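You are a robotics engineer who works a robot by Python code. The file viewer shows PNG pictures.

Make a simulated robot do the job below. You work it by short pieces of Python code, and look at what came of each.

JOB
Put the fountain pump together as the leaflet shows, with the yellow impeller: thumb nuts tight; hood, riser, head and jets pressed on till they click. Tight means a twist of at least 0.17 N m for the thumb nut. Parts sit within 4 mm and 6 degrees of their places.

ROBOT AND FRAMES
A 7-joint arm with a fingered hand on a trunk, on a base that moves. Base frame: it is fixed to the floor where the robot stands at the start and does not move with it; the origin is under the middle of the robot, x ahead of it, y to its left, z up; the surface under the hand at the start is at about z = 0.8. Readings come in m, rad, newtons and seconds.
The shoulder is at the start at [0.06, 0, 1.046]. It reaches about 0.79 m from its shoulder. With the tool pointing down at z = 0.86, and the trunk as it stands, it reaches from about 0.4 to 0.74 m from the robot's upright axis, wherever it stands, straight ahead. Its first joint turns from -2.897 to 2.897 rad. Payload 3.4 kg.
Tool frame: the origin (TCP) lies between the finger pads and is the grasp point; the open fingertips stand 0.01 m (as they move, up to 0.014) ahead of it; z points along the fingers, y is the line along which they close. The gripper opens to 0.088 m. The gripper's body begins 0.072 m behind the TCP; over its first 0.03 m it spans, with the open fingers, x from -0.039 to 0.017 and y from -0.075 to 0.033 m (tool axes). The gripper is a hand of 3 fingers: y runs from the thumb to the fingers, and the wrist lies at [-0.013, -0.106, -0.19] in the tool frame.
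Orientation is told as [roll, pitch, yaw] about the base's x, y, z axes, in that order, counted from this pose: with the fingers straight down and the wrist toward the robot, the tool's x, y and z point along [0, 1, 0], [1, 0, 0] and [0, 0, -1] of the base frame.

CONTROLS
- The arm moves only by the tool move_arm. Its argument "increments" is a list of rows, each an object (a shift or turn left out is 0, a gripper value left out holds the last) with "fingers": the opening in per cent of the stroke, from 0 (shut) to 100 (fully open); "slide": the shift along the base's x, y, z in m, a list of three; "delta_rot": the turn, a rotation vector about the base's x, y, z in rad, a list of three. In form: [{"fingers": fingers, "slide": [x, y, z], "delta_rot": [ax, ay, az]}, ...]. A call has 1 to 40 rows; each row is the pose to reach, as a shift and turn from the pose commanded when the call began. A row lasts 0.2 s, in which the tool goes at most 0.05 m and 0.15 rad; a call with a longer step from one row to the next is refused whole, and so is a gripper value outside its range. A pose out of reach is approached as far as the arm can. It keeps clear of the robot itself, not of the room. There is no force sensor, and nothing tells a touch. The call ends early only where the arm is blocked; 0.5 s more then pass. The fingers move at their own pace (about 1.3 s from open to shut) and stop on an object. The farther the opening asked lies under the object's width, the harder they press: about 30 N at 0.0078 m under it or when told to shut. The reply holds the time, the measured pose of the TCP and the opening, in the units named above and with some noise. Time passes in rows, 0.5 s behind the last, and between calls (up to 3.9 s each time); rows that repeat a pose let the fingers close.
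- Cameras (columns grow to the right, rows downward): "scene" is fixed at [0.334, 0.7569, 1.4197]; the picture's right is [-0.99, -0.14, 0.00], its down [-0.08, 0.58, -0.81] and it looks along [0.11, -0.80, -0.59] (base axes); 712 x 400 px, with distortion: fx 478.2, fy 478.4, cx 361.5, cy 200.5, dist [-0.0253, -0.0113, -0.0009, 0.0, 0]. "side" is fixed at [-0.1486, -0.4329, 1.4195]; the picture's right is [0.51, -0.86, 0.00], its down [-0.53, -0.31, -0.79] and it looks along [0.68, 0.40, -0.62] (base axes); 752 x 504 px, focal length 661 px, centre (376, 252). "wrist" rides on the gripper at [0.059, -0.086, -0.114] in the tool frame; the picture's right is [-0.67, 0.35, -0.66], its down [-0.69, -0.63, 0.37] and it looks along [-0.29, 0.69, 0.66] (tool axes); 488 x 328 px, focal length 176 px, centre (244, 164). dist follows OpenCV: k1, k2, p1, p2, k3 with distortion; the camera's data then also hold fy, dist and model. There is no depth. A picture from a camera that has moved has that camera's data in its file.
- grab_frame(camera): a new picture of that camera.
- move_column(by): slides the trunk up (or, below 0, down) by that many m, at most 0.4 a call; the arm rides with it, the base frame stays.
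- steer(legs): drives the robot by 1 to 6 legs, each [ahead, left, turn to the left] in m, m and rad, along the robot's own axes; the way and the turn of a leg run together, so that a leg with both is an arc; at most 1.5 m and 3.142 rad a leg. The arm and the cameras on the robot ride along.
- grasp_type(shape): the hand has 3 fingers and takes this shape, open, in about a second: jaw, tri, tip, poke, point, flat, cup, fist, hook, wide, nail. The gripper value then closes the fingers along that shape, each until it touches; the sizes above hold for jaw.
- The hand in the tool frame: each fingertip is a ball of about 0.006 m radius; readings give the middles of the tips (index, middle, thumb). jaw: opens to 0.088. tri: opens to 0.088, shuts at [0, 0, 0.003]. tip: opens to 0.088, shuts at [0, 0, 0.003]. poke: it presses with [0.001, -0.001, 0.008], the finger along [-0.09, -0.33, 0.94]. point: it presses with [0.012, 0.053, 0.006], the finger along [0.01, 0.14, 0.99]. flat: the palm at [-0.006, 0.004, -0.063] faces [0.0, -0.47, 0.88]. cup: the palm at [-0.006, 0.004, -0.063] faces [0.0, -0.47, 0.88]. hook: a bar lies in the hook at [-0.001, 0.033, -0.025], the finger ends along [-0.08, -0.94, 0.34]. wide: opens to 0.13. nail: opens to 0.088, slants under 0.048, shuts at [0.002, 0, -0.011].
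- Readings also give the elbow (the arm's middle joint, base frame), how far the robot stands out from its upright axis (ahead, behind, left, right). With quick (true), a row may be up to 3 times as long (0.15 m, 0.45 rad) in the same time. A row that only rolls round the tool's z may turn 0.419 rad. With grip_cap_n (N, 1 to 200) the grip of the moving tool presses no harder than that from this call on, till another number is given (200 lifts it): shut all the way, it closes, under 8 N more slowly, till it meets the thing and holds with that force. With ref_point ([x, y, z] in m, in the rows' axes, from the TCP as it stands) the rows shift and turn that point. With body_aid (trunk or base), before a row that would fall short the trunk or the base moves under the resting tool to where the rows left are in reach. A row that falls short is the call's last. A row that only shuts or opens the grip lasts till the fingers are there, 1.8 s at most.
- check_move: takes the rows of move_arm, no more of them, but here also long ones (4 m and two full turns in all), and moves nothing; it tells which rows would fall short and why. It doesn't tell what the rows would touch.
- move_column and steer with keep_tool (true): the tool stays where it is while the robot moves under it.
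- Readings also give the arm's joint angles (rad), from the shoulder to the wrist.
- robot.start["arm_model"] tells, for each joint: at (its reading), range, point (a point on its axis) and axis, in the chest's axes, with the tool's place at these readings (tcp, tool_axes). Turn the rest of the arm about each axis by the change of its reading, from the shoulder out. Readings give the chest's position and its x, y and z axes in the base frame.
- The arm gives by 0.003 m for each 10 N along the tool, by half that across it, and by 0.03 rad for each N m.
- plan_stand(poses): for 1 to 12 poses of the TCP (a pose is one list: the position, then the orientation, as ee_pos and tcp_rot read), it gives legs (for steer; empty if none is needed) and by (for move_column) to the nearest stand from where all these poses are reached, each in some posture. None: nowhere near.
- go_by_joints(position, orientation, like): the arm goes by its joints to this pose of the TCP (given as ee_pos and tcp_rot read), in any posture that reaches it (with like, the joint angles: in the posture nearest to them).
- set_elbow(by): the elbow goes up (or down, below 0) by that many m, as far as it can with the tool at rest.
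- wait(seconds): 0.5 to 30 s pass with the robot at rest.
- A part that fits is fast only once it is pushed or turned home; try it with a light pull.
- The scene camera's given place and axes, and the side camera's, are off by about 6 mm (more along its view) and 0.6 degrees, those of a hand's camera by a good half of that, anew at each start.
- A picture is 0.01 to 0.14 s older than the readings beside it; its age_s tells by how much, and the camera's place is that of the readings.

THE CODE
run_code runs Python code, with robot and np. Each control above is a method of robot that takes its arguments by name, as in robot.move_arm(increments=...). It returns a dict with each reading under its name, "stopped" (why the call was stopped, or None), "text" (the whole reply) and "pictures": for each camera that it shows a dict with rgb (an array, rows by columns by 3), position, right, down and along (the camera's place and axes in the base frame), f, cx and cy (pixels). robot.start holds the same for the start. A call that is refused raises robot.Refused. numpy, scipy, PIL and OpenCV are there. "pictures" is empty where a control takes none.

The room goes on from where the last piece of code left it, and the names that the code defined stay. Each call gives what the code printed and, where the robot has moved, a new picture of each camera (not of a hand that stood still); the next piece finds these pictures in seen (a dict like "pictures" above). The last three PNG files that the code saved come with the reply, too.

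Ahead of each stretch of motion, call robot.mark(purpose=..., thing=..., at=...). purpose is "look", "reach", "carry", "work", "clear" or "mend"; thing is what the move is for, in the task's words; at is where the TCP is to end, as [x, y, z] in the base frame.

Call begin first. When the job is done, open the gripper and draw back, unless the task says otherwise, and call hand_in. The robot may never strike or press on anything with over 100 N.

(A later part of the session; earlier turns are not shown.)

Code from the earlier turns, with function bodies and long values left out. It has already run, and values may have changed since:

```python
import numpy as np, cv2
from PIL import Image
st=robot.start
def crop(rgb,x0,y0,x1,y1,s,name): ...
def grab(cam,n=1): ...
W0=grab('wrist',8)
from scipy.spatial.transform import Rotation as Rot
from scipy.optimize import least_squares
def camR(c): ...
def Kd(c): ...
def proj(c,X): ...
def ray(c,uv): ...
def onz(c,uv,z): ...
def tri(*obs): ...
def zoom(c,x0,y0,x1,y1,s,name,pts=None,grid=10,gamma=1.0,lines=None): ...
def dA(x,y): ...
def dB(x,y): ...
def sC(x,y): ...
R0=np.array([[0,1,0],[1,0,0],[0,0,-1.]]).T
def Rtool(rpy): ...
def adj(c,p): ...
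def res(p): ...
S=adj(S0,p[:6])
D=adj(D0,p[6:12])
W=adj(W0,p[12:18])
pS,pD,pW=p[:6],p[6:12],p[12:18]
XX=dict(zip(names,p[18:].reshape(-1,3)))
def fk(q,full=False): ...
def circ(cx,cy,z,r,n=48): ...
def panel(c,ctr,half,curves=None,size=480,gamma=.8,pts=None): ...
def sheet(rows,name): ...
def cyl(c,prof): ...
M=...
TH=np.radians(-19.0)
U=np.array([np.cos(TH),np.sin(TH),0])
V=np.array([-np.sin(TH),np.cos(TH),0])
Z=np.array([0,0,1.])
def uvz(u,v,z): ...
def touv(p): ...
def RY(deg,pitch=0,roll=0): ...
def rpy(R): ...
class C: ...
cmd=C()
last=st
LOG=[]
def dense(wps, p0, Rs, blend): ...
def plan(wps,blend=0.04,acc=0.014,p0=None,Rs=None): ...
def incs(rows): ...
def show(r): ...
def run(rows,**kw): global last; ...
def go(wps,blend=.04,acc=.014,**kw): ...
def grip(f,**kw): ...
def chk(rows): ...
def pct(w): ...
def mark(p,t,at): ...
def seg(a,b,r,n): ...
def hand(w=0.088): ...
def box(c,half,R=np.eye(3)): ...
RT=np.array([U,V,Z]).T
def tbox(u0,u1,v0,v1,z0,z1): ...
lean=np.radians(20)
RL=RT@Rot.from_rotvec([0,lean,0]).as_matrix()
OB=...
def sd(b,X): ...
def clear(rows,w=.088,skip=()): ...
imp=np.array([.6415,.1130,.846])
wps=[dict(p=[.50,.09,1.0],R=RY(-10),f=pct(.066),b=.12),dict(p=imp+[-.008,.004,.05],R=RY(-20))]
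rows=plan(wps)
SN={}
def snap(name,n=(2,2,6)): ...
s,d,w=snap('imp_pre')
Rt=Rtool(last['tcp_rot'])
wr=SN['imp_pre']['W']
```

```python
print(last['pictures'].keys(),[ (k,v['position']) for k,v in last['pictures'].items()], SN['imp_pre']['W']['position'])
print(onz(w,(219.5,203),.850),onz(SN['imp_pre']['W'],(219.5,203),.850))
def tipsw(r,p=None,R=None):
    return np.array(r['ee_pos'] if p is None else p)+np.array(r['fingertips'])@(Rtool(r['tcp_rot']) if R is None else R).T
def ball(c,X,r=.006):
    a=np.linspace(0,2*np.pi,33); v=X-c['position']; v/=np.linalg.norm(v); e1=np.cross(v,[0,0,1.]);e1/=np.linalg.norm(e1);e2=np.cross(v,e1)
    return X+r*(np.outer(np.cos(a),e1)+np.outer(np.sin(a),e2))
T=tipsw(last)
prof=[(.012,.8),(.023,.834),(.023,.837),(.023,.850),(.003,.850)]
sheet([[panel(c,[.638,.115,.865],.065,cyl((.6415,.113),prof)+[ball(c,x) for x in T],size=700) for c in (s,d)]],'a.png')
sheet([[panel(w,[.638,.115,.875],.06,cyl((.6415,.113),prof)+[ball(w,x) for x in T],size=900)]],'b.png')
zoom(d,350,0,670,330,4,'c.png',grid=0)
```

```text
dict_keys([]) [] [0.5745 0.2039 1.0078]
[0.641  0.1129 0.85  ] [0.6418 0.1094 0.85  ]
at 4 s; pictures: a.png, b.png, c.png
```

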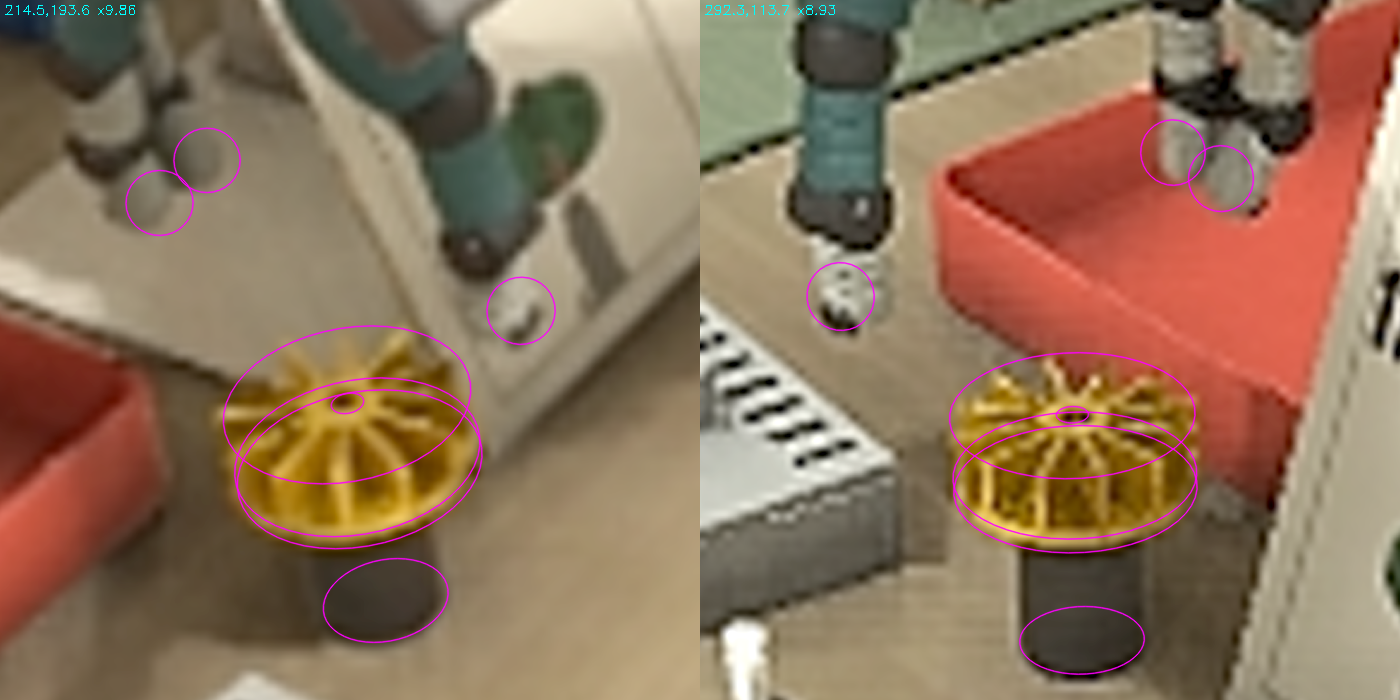

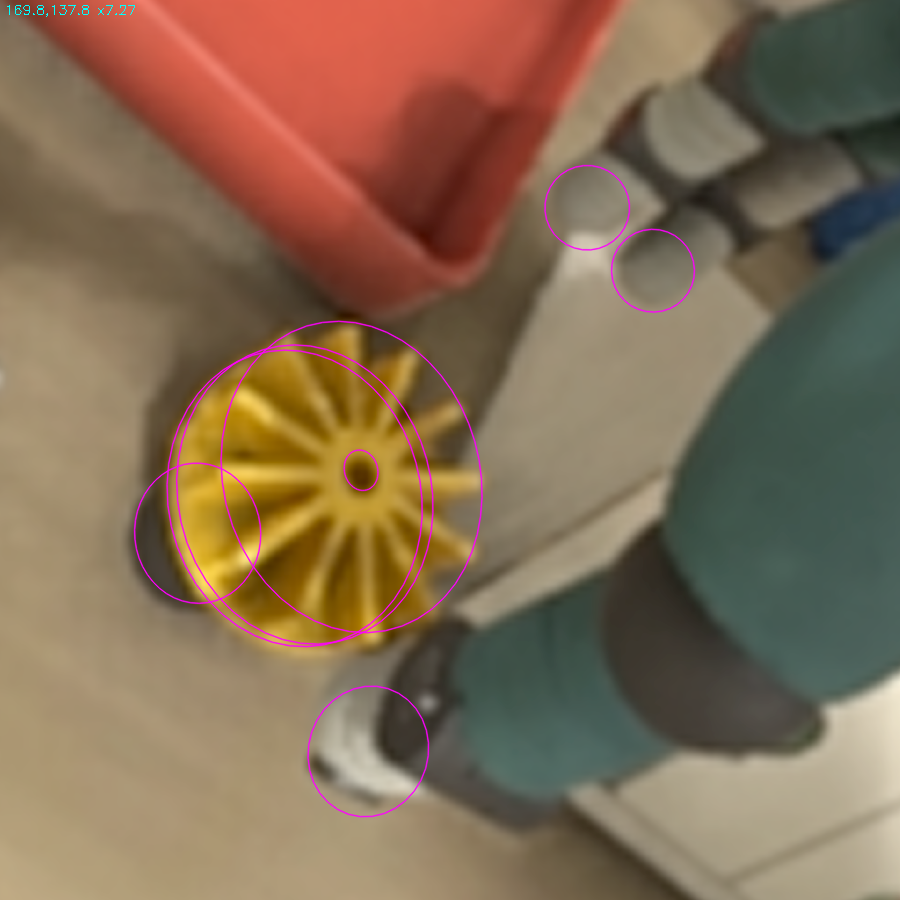

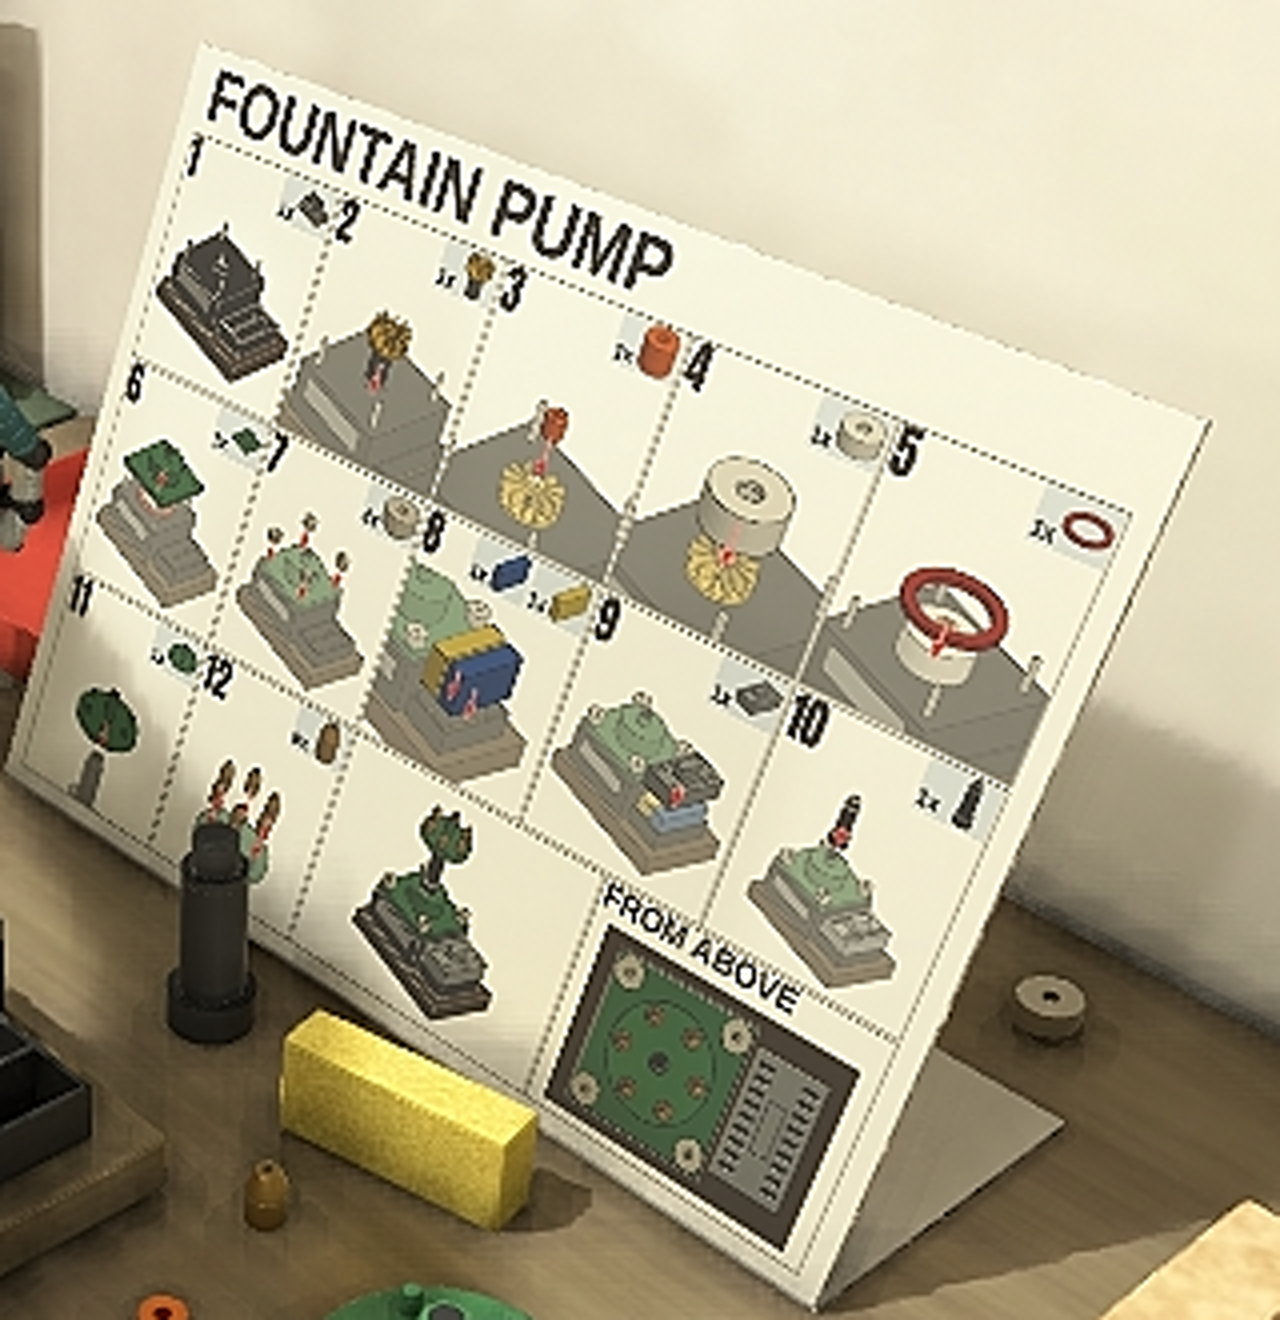

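```python
bias=np.array([.0015,.001,-.0015])
g=np.array([.6413,.1130,.846])-RY(-20)@[-.0015,-.0005,0]
go([dict(p=g-bias+[0,0,.015],v=.02),dict(p=g-bias,v=.012)],blend=.01)
grip(0,grip_cap_n=10)
s,d,w=snap('imp_grip')
Rt=Rtool(last['tcp_rot']); wr=SN['imp_grip']['W']
print((wr['position']-last['ee_pos'])@Rt, (wr['position']-cmd.p)@cmd.R, camR(wr)@Rt)
T=tipsw(last)
sheet([[panel(c,[.641,.113,.84],.045,cyl((.6413,.113),prof)+[ball(c,x) for x in T],size=500) for c in (s,d,w)]],'a.png')
```

```text
t 5.5 ee [0.6409, 0.113, 0.8482] err mm [ 0.1 -0.2  0.7] rot err [-0.004  0.001 -0.001] w 0.0654 stopped None
   q [0.017, 0.929, 0.468, 1.299, -1.208, 0.723, 1.384] elbow [0.2882, 0.0103, 1.1761] chest z 1.0439 tips [[0.0049, 0.0385, 0.0028], [-0.0091, 0.039, 0.0026], [-0.0006, -0.0405, 0.0026]]
t 7.1 ee [0.6408, 0.1128, 0.8482] err mm [ 0.  -0.4  0.7] rot err [-0.004  0.001 -0.001] w 0.0389 stopped None
   q [0.017, 0.929, 0.468, 1.299, -1.208, 0.723, 1.384] elbow [0.2882, 0.0103, 1.1761] chest z 1.0439 tips [[0.0049, 0.0254, 0.0027], [-0.0082, 0.0235, 0.0034], [0.0003, -0.0281, 0.0022]]
[ 0.0615 -0.085  -0.1133] [ 0.0616 -0.0848 -0.1138] [[-0.6695  0.3481 -0.6562]
 [-0.6851 -0.6308  0.3643]
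 [-0.2871  0.6935  0.6608]]
at 7 s; pictures: scene, wrist, side, a.png
```

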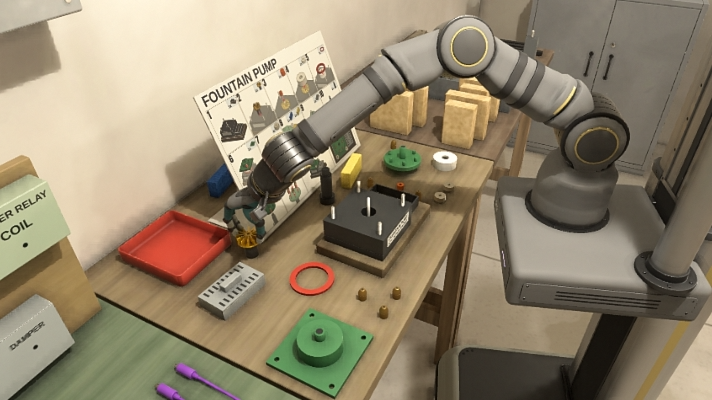

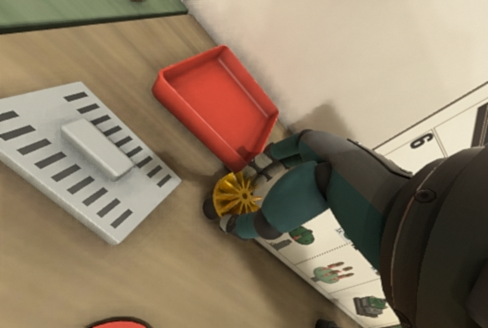

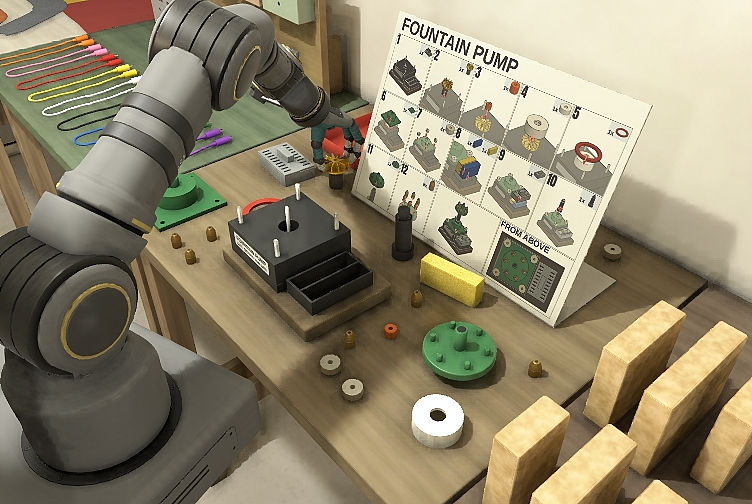

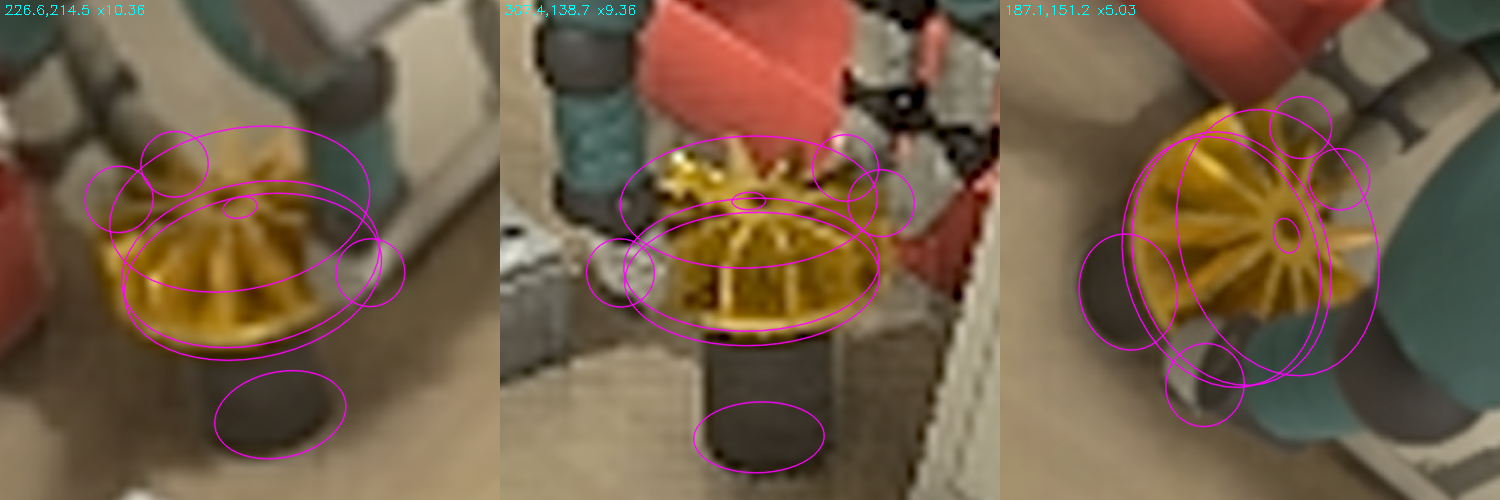

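```python
shaft=np.array([.4276,.0463,.9055])
tgt=np.array([shaft[0],shaft[1],.963])-RY(-20)@[-.001,-.001,0]
rows=plan([dict(p=cmd.p+[-.004,.003,.05],v=.025),dict(p=[.54,.10,.985],b=.06),dict(p=tgt+[0,0,.018],b=.02),dict(p=tgt,v=.015)])
print(len(rows),clear(rows,.04))
mark('carry','yellow impeller',[shaft[0],shaft[1],.89])
run(rows)
s,d,w=snap('imp_over')
def camrel(n):
    e=SN[n];Rt=Rtool(e['r']['tcp_rot']);print((e['W']['position']-e['r']['ee_pos'])@Rt,(e['W']['position']-e['p'])@e['R'])
camrel('imp_over')
dz=cmd.p[2]-.8475
sh=[np.array([[shaft[0],shaft[1],.86],shaft]),circ(*shaft,.0025),circ(shaft[0],shaft[1],.874,.0135)]
cur=cyl(shaft,[(r_,z+dz) for r_,z in prof])+sh
sheet([[panel(c,[shaft[0],shaft[1],.92],.06,cur,size=700) for c in (s,d)]],'a.png')
sheet([[panel(w,[shaft[0],shaft[1],.93],.07,cur,size=1000,pts=np.array([XX[k] for k in XX if 'stud' in k]))]],'b.png')
```

```text
11 {'leaflet': (np.float64(0.018), 0), 'tray': (np.float64(0.042), 0)}
t 10.5 ee [0.4315, 0.0478, 0.964] err mm [2.6 0.9 1. ] rot err [-0.004  0.    -0.001] w 0.0373 stopped None
   q [0.41, -0.14, 0.642, 2.306, -0.611, 0.476, 1.082] elbow [0.0594, 0.0217, 1.3061] chest z 1.0466 tips [[0.0057, 0.0236, 0.0028], [-0.0085, 0.0245, 0.0045], [0.0003, -0.0281, 0.0022]]
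[ 0.0593 -0.086  -0.1133] [ 0.0616 -0.0839 -0.114 ]
at 10 s; pictures: scene, wrist, side, a.png, b.png
```

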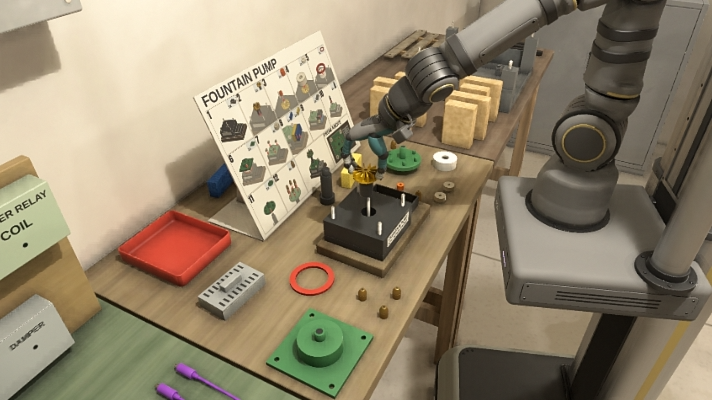

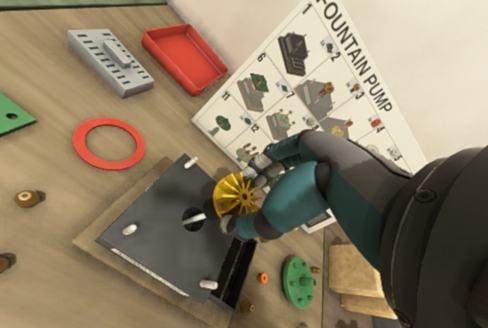

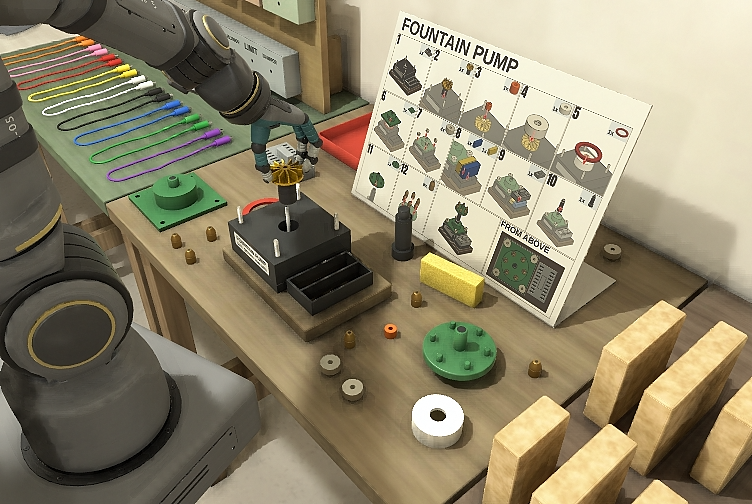

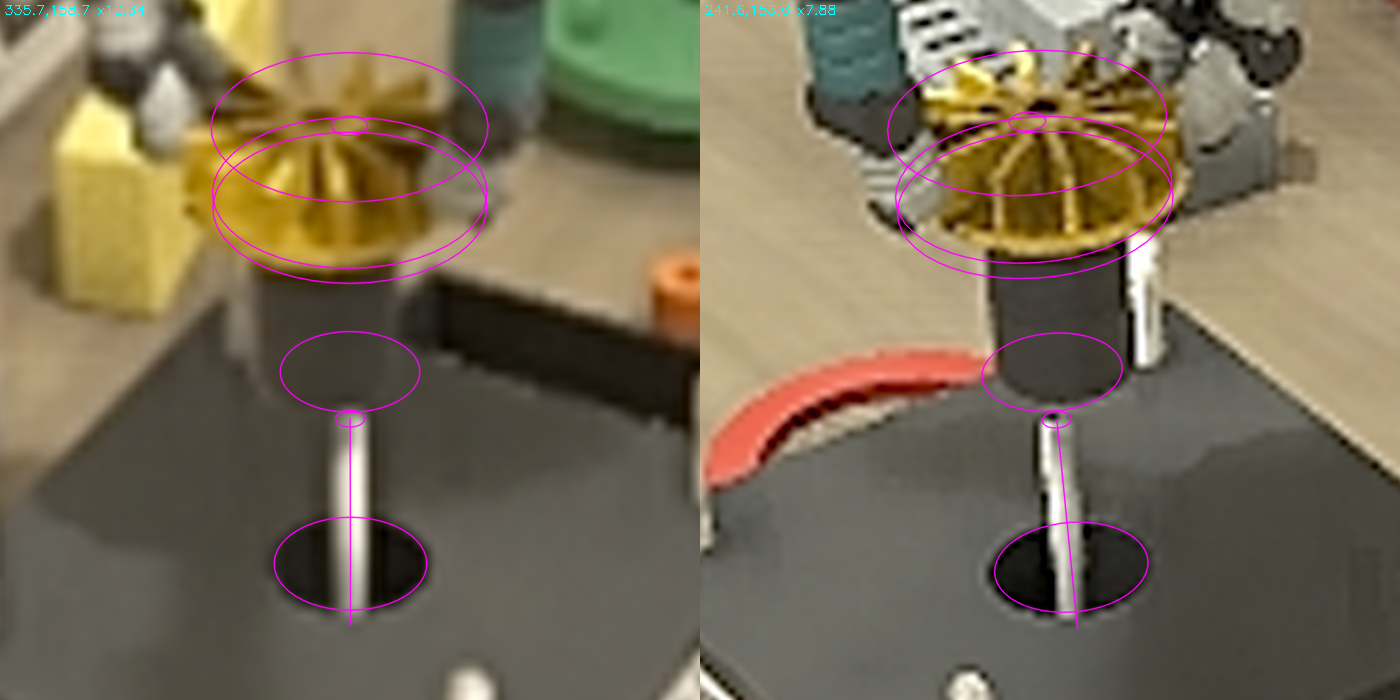

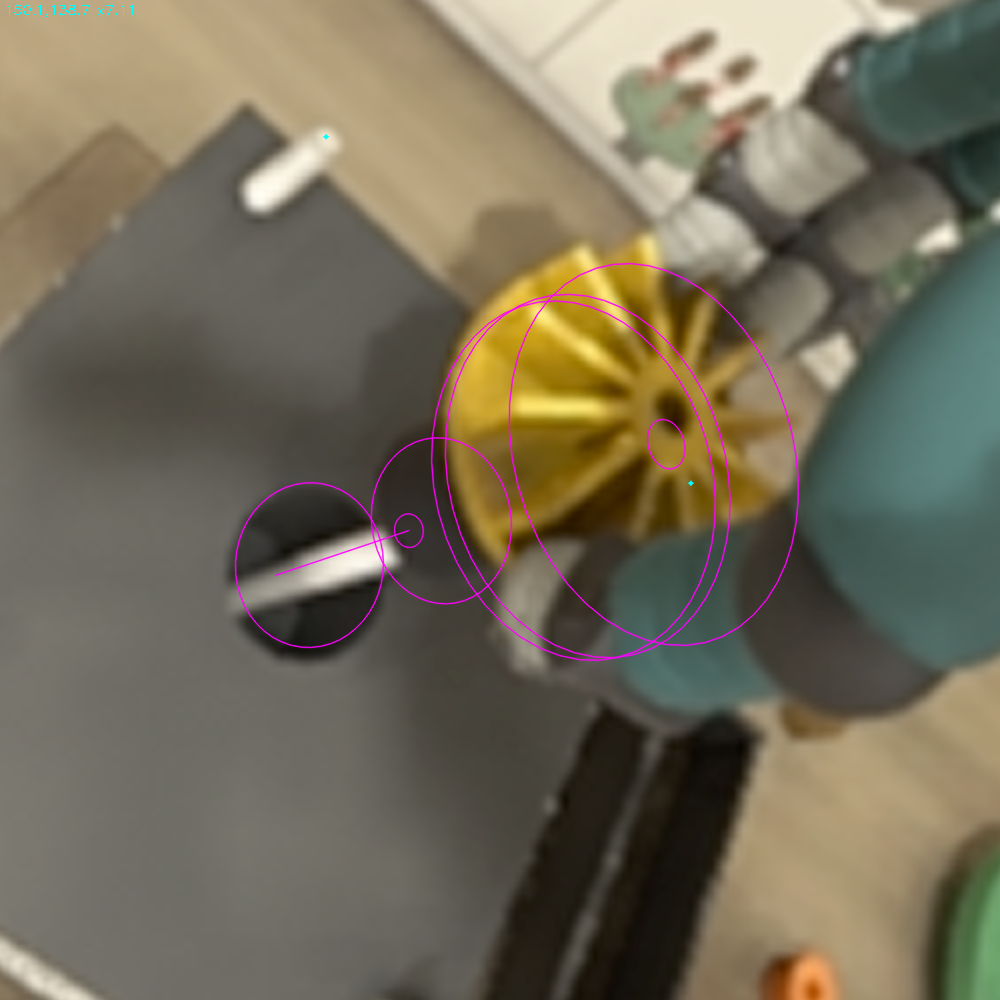

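```python
from scipy.ndimage import map_coordinates, gaussian_filter1d
def inpoly(poly,r,z):
    ins=np.zeros(r.shape,bool); n=len(poly)
    for i in range(n):
        r1,z1=poly[i]; r2,z2=poly[(i+1)%n]
        if z1==z2: continue
        ins^=((z1>z)!=(z2>z))&(r<(r2-r1)*(z-z1)/(z2-z1)+r1)
    return ins
def pose(x): return np.array(x[:3]),Rot.from_rotvec([x[3],x[4],0]).as_matrix()@Rot.from_rotvec([0,0,x[5] if len(x)>5 else 0]).as_matrix()
class Part:
    # revs: list of (cx,cy,poly,circles idx or None, sil) ; boxes: (c,half); segs: extra straight edges
    def __init__(s,revs=(),boxes=(),segs=(),circles=()): s.revs,s.boxes,s.segs,s.circles=revs,boxes,segs,circles
    def inside(s,X):
        o=np.zeros(X.shape[:-1],bool)
        for cx,cy,poly,*_ in s.revs: o|=inpoly(poly,np.hypot(X[...,0]-cx,X[...,1]-cy),X[...,2])
        for c,h in s.boxes: o|=(np.abs(X-c)<np.array(h)).all(-1)
        return o
    def samples(s,cl,step,tmpl=None):
        # returns points, tangents (local); cl = camera in local frame
        P=[];T=[];cnt=[];it=iter(tmpl) if tmpl is not None else None
        def N(L,m):
            n=next(it) if it else max(m,int(L/step)); cnt.append(n); return n
        def C_(cx,cy,z,r):
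            n=N(2*np.pi*r,10); a=(np.arange(n)+.5)*2*np.pi/n
            P.append(np.stack([cx+r*np.cos(a),cy+r*np.sin(a),np.full(n,z)],1));T.append(np.stack([-np.sin(a),np.cos(a),0*a],1))
        def L_(a,b):
            a=np.array(a,float);b=np.array(b,float);n=N(np.linalg.norm(b-a),2);t=(np.arange(n)+.5)/n
            P.append(a+np.outer(t,b-a));T.append(np.tile((b-a)/np.linalg.norm(b-a),(n,1)))
        for cx,cy,poly,ci,si in s.revs:
            for i in ci: C_(cx,cy,poly[i][1],poly[i][0])
            for i in si:
                (r1,z1),(r2,z2)=poly[i],poly[i+1]; d=cl-[cx,cy,0]; az=np.arctan2(d[1],d[0]); h=np.hypot(d[0],d[1])
                k=(r1+(r2-r1)/(z2-z1)*(d[2]-z1))/h; ph=np.arccos(np.clip(k,-1,1))
                for sg in (1,-1):
                    e=np.array([np.cos(az+sg*ph),np.sin(az+sg*ph)]); L_([cx+r1*e[0],cy+r1*e[1],z1],[cx+r2*e[0],cy+r2*e[1],z2])
        for c,h in s.boxes:
            for k in range(3):
                i,j=(k+1)%3,(k+2)%3
                for a in (1,-1):
                    for b in (1,-1):
                        p=np.array(c,float);p[i]+=a*h[i];p[j]+=b*h[j];e=np.zeros(3);e[k]=h[k];L_(p-e,p+e)
        for a,b in s.segs: L_(a,b)
        for c in s.circles: C_(*c)
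        return np.vstack(P),np.vstack(T),cnt
def visible(X,c,occ,spheres=None):
    v=c['position']-X; v/=np.linalg.norm(v,axis=1)[:,None]; t=np.r_[np.arange(.0012,.02,.0007),np.arange(.02,.13,.0015)]
    Y=X[:,None]+v[:,None]*t[None,:,None]; ok=np.ones(len(X),bool)
    for part,x in occ:
        p,R=pose(x); ok&=part.inside((Y-p)@R).sum(1)<2
    if spheres is not None:
        dd=spheres[None,:,:3]-X[:,None]; al=(dd*v[:,None]).sum(2); pe=np.linalg.norm(dd-al[...,None]*v[:,None],axis=2)
        far=np.linalg.norm(c['position']-X,axis=1)[:,None]
        ok&=~((al>0)&(al<far-.03)&(pe<spheres[None,:,3])).any(1)
    uv=proj(c,X); H,W_=c['rgb'].shape[:2]
    return ok&(uv[:,0]>3)&(uv[:,1]>3)&(uv[:,0]<W_-3)&(uv[:,1]<H-3)&((X-c['position'])@camR(c)[2]>0.02)
def edges(c,X,T,rng_):
    uv=proj(c,X); t=proj(c,X+T*1e-4)-uv; t/=np.linalg.norm(t,axis=1)[:,None]+1e-12; n=np.stack([-t[:,1],t[:,0]],1)
    s=np.arange(-rng_-1.5,rng_+1.51,.125); img=c['rgb'].astype(np.float32); acc=0
    for o in (-.6,0,.6):
        q=uv[:,None]+n[:,None]*s[None,:,None]+t[:,None]*o-.5
        acc=acc+cv2.remap(img,q[...,0].astype(np.float32),q[...,1].astype(np.float32),cv2.INTER_CUBIC,borderMode=cv2.BORDER_REPLICATE)/3
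    g=np.linalg.norm(gaussian_filter1d(acc,3.5,axis=1,order=1),axis=2)*8
    pk=np.zeros_like(g); pk[:,1:-1]=(g[:,1:-1]>=g[:,:-2])&(g[:,1:-1]>g[:,2:]); 
    sc=pk*np.sqrt(g)*np.exp(-.5*(s/rng_)**2*1.5)*(np.abs(s)<=rng_); i=sc.argmax(1); k=np.arange(len(X))
    i=np.clip(i,1,len(s)-2); den=g[k,i-1]-2*g[k,i]+g[k,i+1]; off=s[i]+np.clip(.5*(g[k,i-1]-g[k,i+1])/np.minimum(den,-1e-6),-1,1)*.125
    wt=np.where(sc.max(1)>0,np.clip((g[k,i]-4)/20,0,1),0)
    return uv+n*off[:,None],n,wt
def collect(c,part,x,rng_,occ=(),sph=None):
    p,R=pose(x); cl=(c['position']-p)@R; step=np.linalg.norm(cl)/c['f']*1.5
    Pl,Tl,cnt=part.samples(cl,step); X=p+Pl@R.T; ok=visible(X,c,[(part,x)]+list(occ),sph)
    if not ok.any(): return dict(cl=cl,cnt=cnt,ok=ok,uv=np.zeros((0,2)),n=np.zeros((0,2)),w=np.zeros(0),Pl=Pl[ok])
    uv,n,wt=edges(c,X[ok],Tl[ok]@R.T,rng_); return dict(cl=cl,cnt=cnt,ok=ok,uv=uv,n=n,w=wt,Pl=Pl[ok])
def fit(mk,x0,cams,sig,dims=(),dsig=(),occ=(),sph=None,rngs=(2.5,1.8,1.2,1.0),cw=None,verbose=True):
    x0=np.r_[x0,np.zeros(6-len(x0))]; z0=np.r_[x0,dims]; sg=np.r_[sig,np.full(6-len(sig),1e-6),dsig]; y=np.zeros(len(z0))
    get=(lambda z:mk(*z[6:])) if callable(mk) else (lambda z:mk)
    for rg in rngs:
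        z=z0+y*sg; ob=[collect(c,get(z),z[:6],rg,occ,sph) for c in cams]
        def f(y):
            z=z0+y*sg; p,R=pose(z[:6]); part=get(z); r=[]
            for j,(c,o) in enumerate(zip(cams,ob)):
                if len(o['w'])==0: continue
                Pl=part.samples(o['cl'],1,o['cnt'])[0][o['ok']] if len(dims) else o['Pl']
                e=((proj(c,p+Pl@R.T)-o['uv'])*o['n']).sum(1); k=.25*rg
                r.append(np.sign(e)*np.sqrt(np.log1p((e/k)**2))*k*np.sqrt(o['w'])/.6*(1 if cw is None else cw[j]))
            return np.concatenate(r+[y])
        o_=least_squares(f,y,diff_step=None,method='lm'); y=o_.x
    z=z0+y*sg; cov=np.linalg.inv(o_.jac.T@o_.jac); e=np.sqrt(np.diag(cov))*sg
    if verbose: print('fit',z[:3],'tilt',np.degrees(z[3:6]).round(1),'dims',z[6:],'sd mm',(e[:3]*1e3).round(2),np.degrees(e[3:6]).round(1),'n',[int(o['w'].sum()) for o in ob])
    return z
def over(c,items,ctr,half,size=500,occ=(),sph=None,gamma=.8):
    im=panel(c,ctr,half,None,size,gamma); uv=proj(c,ctr)[0]; dd=(np.array(ctr)-c['position'])@camR(c)[2]; h=half*c['f']/dd; s_=size/(2*h)
    for k,(part,x) in enumerate(items):
        p,R=pose(x); cl=(c['position']-p)@R; Pl,_,_=part.samples(cl,half/45); X=p+Pl@R.T; ok=visible(X,c,list(items)+list(occ),sph)
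        if ok.any():
            for q in (proj(c,X[ok])-(uv-h))*s_-.5: cv2.circle(im,(int(round(q[0]*16)),int(round(q[1]*16))),18,[(255,0,255),(0,255,255),(0,0,255)][k%3],-1,cv2.LINE_AA,4)
    return im
def hsph(w=None,p=None,R=None):
    H=hand(last['gripper_width'] if w is None else w)[:-4].copy(); H[:,:3]=(cmd.p if p is None else p)+H[:,:3]@(cmd.R if R is None else R).T; H[:,3]+=.002; return H
def mkimp(rr=.012,rd=.0235,zd=.035,h=.050):
    return Part([(0,0,[(0,0),(rr,0),(rr,zd),(rd,zd),(rd,zd+.002),(0,zd+.002)],[1,3],[1])],circles=[(0,0,h,.0028)])
z=fit(mkimp,[.6413,.113,.8],[S,D,W,adj(SN['imp_pre']['W'],pW)],[.002,.002,.001],dims=[.012,.0235,.035,.05],dsig=[.002]*4)
IMP=mkimp(*z[6:])
def mkh(a=.0635,b=.0635,sp=.0477,hs=.0255,rw=.0135,hsh=.0315,rs=.003):
    return Part([(i*sp,j*sp,[(0,0),(rs,0),(rs,hs),(0,hs)],[2],[1]) for i in (1,-1) for j in (1,-1)]+[(0,0,[(0,0),(.0025,0),(.0025,hsh),(0,hsh)],[2],[1])],boxes=[((0,0,-.027),(a,b,.027))],circles=[(0,0,0,rw)])
zh=fit(mkh,[.4276,.0465,.874,0,0,np.radians(-20.7)],[S,D],[.002,.002,.002,1e-5,1e-5,.02],dims=[.0625,.0625,.0477,.0255,.0135,.0315,.003],dsig=[.002]*7)
sheet([[over(c,[(mkh(*zh[6:]),zh[:6])],zh[:3],.1,700) for c in (S,D)]],'a.png')
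sheet([[over(c,[(IMP,z[:6])],[.6413,.113,.825],.04,400) for c in (S,D,W,adj(SN['imp_pre']['W'],pW))]],'b.png')
```

```text
fit [0.6413 0.1128 0.799 ] tilt [ 0. -0.  0.] dims [0.0119 0.023  0.0364 0.0507] sd mm [0.18 0.15 0.43] [0. 0. 0.] n [55, 72, 29, 61]
fit [0.4275 0.0464 0.8735] tilt [ -0.   -0.  -20.7] dims [0.0618 0.0617 0.048  0.0254 0.0143 0.0315 0.0029] sd mm [0.08 0.08 0.1 ] [0.  0.  0.1] n [385, 528]
at 10 s; pictures: a.png, b.png
```

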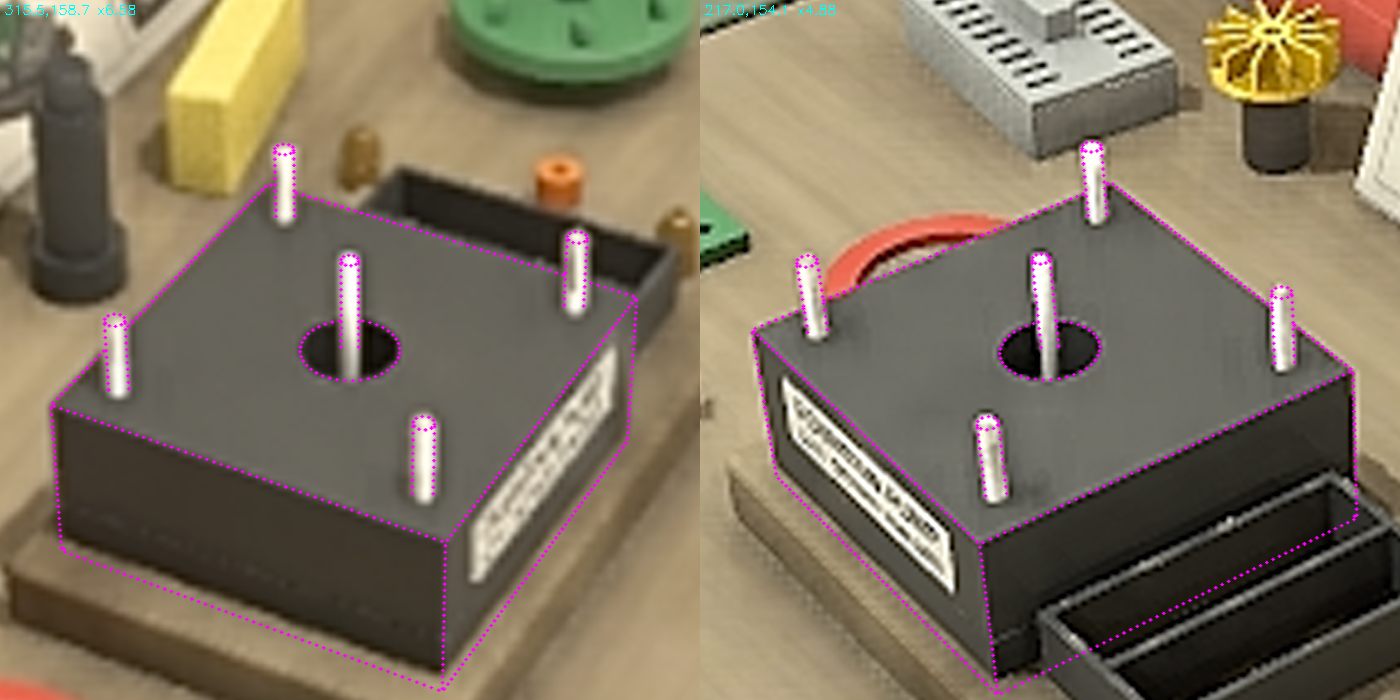

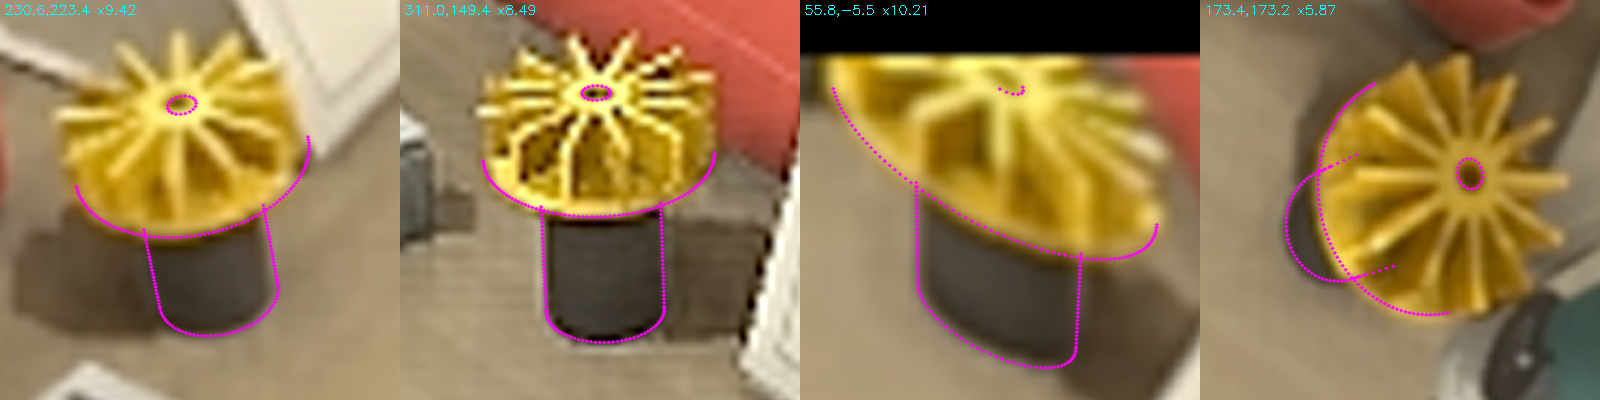

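```python
def mkH(top_only=True,well=True,shaft=True,studs=True):
    a=.0618;sp=.048;hs=.0254;rs=.0029
    rv=[(i*sp,j*sp,[(0,0),(rs,0),(rs,hs),(0,hs)],[2],[1]) for i in (1,-1) for j in (1,-1)] if studs else []
    if shaft: rv.append((0,0,[(0,0),(.0025,0),(.0025,.0315),(0,.0315)],[2],[1]))
    k=[(a,a,0),(a,-a,0),(-a,-a,0),(-a,a,0)]
    P=Part(rv,segs=[(k[i],k[(i+1)%4]) for i in range(4)],circles=[(0,0,0,.0143)] if well else [])
    return P
HX=zh[:6].copy(); HOUS=mkH(); HBOX=Part(boxes=[((0,0,-.027),(.0615,.0615,.0268))])
def fitcam(c,items,occ=(),sph=None,sig=(.0015,.004),rngs=(3,2,1.2,1.),verbose=True):
    sg=np.r_[[sig[0]]*3,[sig[1]]*3]; y=np.zeros(6)
    for rg in rngs:
        cc=adj(c,y*sg); Xs=[];ob=[]
        for k,(part,x) in enumerate(items):
            o=collect(cc,part,x,rg,list(occ)+[it for j,it in enumerate(items) if j!=k],sph); p,R=pose(x); Xs.append(p+o['Pl']@R.T); ob.append(o)
        X=np.vstack(Xs);uv=np.vstack([o['uv'] for o in ob]);n=np.vstack([o['n'] for o in ob]);wt=np.concatenate([o['w'] for o in ob])
        def f(y):
            e=((proj(adj(c,y*sg),X)-uv)*n).sum(1);k=.25*rg
            return np.r_[np.sign(e)*np.sqrt(np.log1p((e/k)**2))*k*np.sqrt(wt)/.6,y]
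        y=least_squares(f,y,method='lm').x
    e=((proj(adj(c,y*sg),X)-uv)*n).sum(1)
    if verbose: print('cam',(y*sg*1e3).round(1),'n',int(wt.sum()),'med px',np.median(np.abs(e[wt>.3])).round(2))
    return adj(c,y*sg)
RINGm=lambda ri=.031,ro=.042,h=.003: Part([(0,0,[(ri,0),(ro,0),(ro,h),(ri,h)],[2,3],[])])
zr=fit(RINGm,[*onz(S,(312.3,278.3),.803)[:2],.7995],[S,D],[.003,.003,1e-5],dims=[.031,.042,.003],dsig=[.003,.003,.002],occ=[(HBOX,HX)],rngs=(4,2.5,1.5,1))
RING=RINGm(*zr[6:]); RX=zr[:6]
sph=hsph()
x0=np.array([.432,.0475,.916,0,0,0])
w2=fitcam(w,[(HOUS,HX),(RING,RX)],[(IMP,x0),(HBOX,HX)],sph)
z=fit(IMP,x0,[s,d,w2],[.003,.003,.002,.05,.05],sph=sph)
sheet([[over(c,[(IMP,z[:6]),(HOUS,HX)],[.43,.047,.93],.05,480,sph=sph) for c in (s,d,w2)]],'a.png')
sheet([[over(w2,[(IMP,z[:6]),(HOUS,HX),(RING,RX)],[.43,.08,.87],.17,1000,sph=sph)]],'b.png')
```

```text
fit [0.5154 0.161  0.7995] tilt [-0.  0.  0.] dims [0.0295 0.04   0.0035] sd mm [0.16 0.17 0.01] [0. 0. 0.] n [158, 65]
cam [-0.2  0.5  3.2 -5.6  1.2 -2.7] n 495 med px 0.22
fit [0.4315 0.0462 0.9151] tilt [-0.2  1.2  0. ] dims [] sd mm [0.25 0.21 0.17] [0.3 0.4 0. ] n [51, 79, 50]
at 10 s; pictures: a.png, b.png
```

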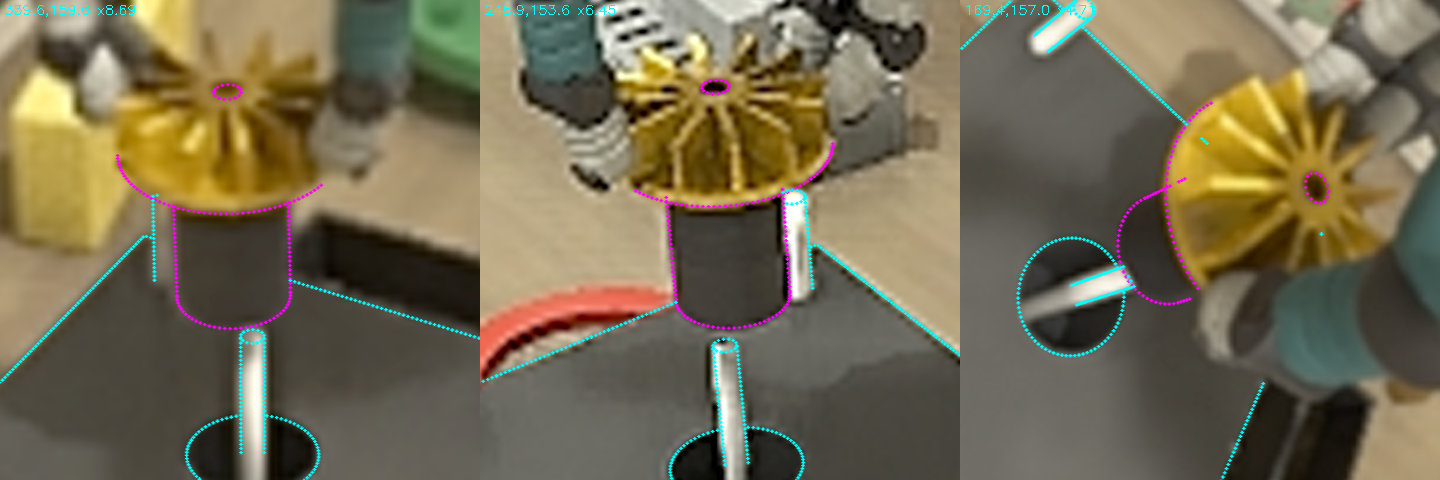

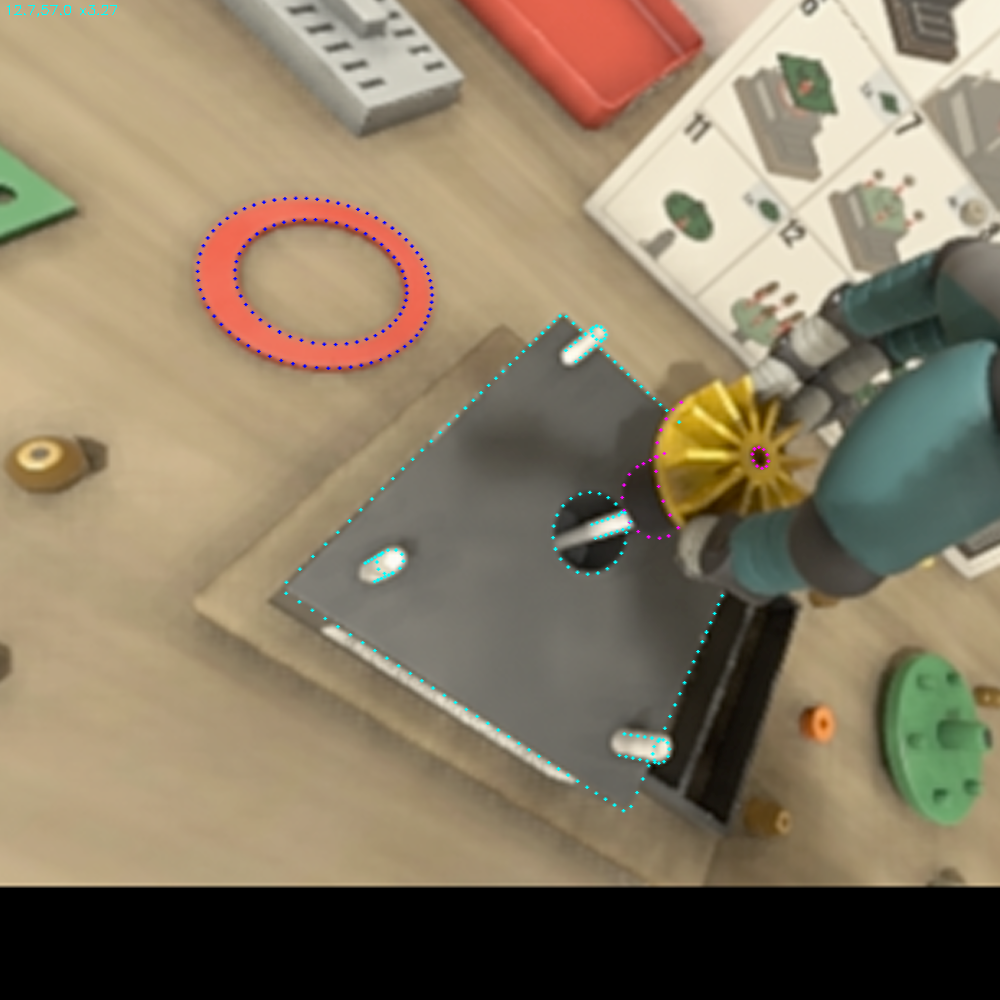

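```python
def move_part(x,newp,level=True,dyaw=0):
    # tool pose that takes the part (pose x) to position newp, upright
    p,R=pose(x); dR=Rot.from_rotvec([0,0,dyaw]).as_matrix()@(Rot.from_rotvec([x[3],x[4],0]).as_matrix().T if level else np.eye(3))
    return np.array(newp)+dR@(cmd.p-p),dR@cmd.R
p1,R1=move_part(z,[HX[0],HX[1],.9095])
go([dict(p=p1,R=R1,v=.005,b=.002),dict(p=p1-[0,0,.013],v=.004)])
s,d,w=snap('imp_in')
sph=hsph(); z=fit(IMP,[HX[0],HX[1],.8965],[s,d],[.003,.003,.003,.05,.05],sph=sph)
sheet([[over(c,[(IMP,z[:6]),(HOUS,HX)],[.43,.047,.915],.05,480,sph=sph) for c in (s,d,w)]],'a.png');camrel('imp_in')
```

```text
t 11.9 ee [0.4256, 0.0468, 0.9447] err mm [ 1.7 -0.2  0.4] rot err [-0.002  0.004 -0.004] w 0.0371 stopped None
   q [0.454, -0.124, 0.698, 2.37, -0.764, 0.408, 1.255] elbow [0.0663, 0.0231, 1.3075] chest z 1.0466 tips [[0.0057, 0.0236, 0.0028], [-0.0085, 0.0245, 0.0045], [0.0003, -0.0281, 0.0022]]
fit [0.4262 0.0449 0.8959] tilt [-0.1  0.5  0. ] dims [] sd mm [0.37 0.37 0.2 ] [0.5 0.5 0. ] n [46, 76]
[ 0.0596 -0.0855 -0.1133] [ 0.0607 -0.0833 -0.1137]
at 12 s; pictures: scene, wrist, side, a.png
```

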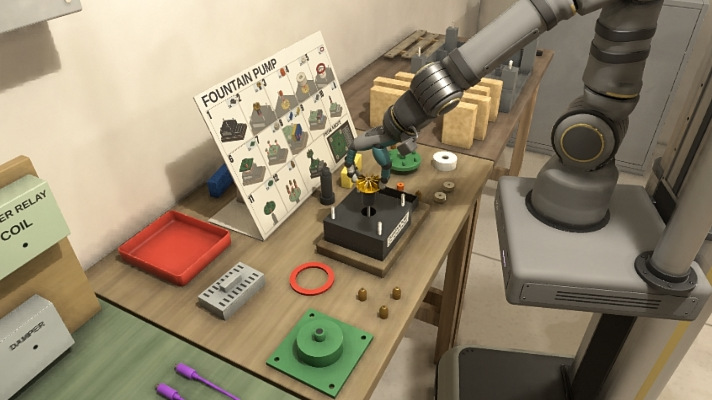

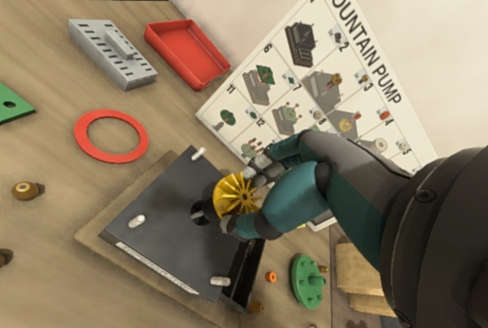

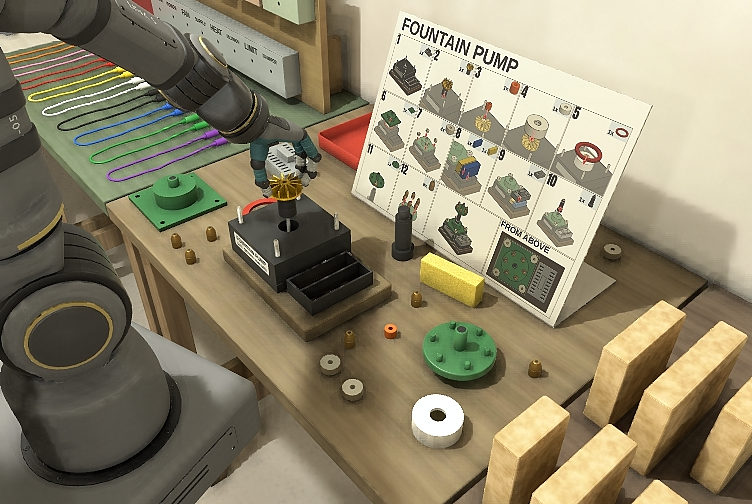

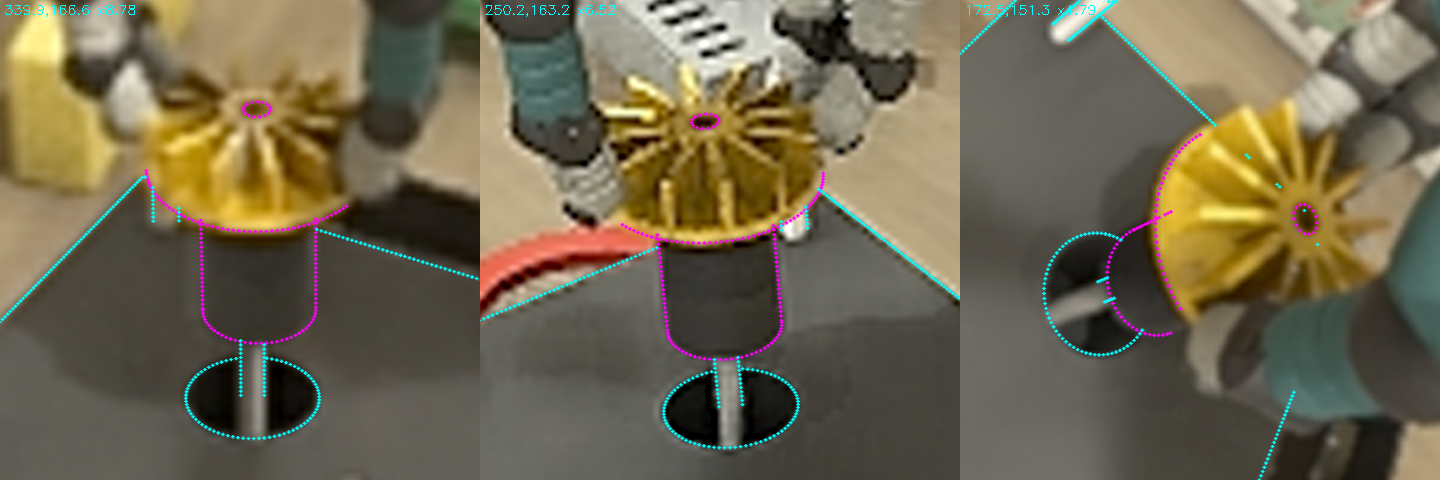

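```python
mkb=lambda r=.008,h=.012,ri=.003: Part([(0,0,[(ri,0),(r,0),(r,h),(ri,h)],[1,2,3],[1])])
zb=fit(mkb,[.3805,-.1448,.7995],[S,D,W],[.002,.002,1e-5],dims=[.008,.012,.003],dsig=[.001]*3,occ=[(Part(boxes=[((0,-.09,-.04),(.048,.028,.02))]),HX)])
BUSH=mkb(*zb[6:]);BX=zb[:6]
zc=fit(mkb,[.2813,-.2614,.7995],[S,D,W],[.002,.002,1e-5],dims=[.029,.022,.009],dsig=[.001]*3)
CAP=mkb(*zc[6:]);CX=zc[:6]
p1,R1=move_part(z,[HX[0]-.0003,HX[1]-.0003,.8395],level=False)
go([dict(p=p1+[0,0,.012],R=R1,v=.012,b=.005),dict(p=p1,v=.005)])
s,d,w=snap('imp_dn');sph=hsph()
z=fit(IMP,[HX[0],HX[1],.8395],[s,d],[.002,.002,.003,.03,.03],sph=sph,occ=[(HBOX,HX)])
sheet([[over(c,[(IMP,z[:6]),(HOUS,HX)],[.43,.047,.885],.05,480,sph=sph,occ=[(HBOX,HX)]) for c in (s,d,w)]],'a.png');camrel('imp_dn')
```

```text
fit [ 0.3803 -0.1451  0.7995] tilt [ 0.  0. -0.] dims [0.008  0.0114 0.0026] sd mm [0.18 0.17 0.01] [0. 0. 0.] n [35, 56, 36]
fit [ 0.2814 -0.2615  0.7995] tilt [-0.  0. -0.] dims [0.0286 0.0215 0.0091] sd mm [0.1  0.08 0.01] [0. 0. 0.] n [88, 205, 82]
t 13.6 ee [0.4261, 0.0496, 0.8887] err mm [1.2 1.4 0.8] rot err [-0.002  0.004 -0.004] w 0.0375 stopped None
   q [0.475, 0.105, 0.759, 2.412, -1.414, 0.435, 1.881] elbow [0.1193, -0.0011, 1.3019] chest z 1.0466 tips [[0.0049, 0.0227, 0.0035], [-0.0096, 0.023, 0.0028], [-0.0005, -0.0283, 0.0015]]
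fit [0.4278 0.0465 0.8404] tilt [ 0.  -0.3 -0. ] dims [] sd mm [1.1  1.03 0.31] [1.1 1.2 0. ] n [27, 34]
[ 0.0592 -0.0856 -0.1139] [ 0.0617 -0.0843 -0.1147]
at 14 s; pictures: scene, wrist, side, a.png
```

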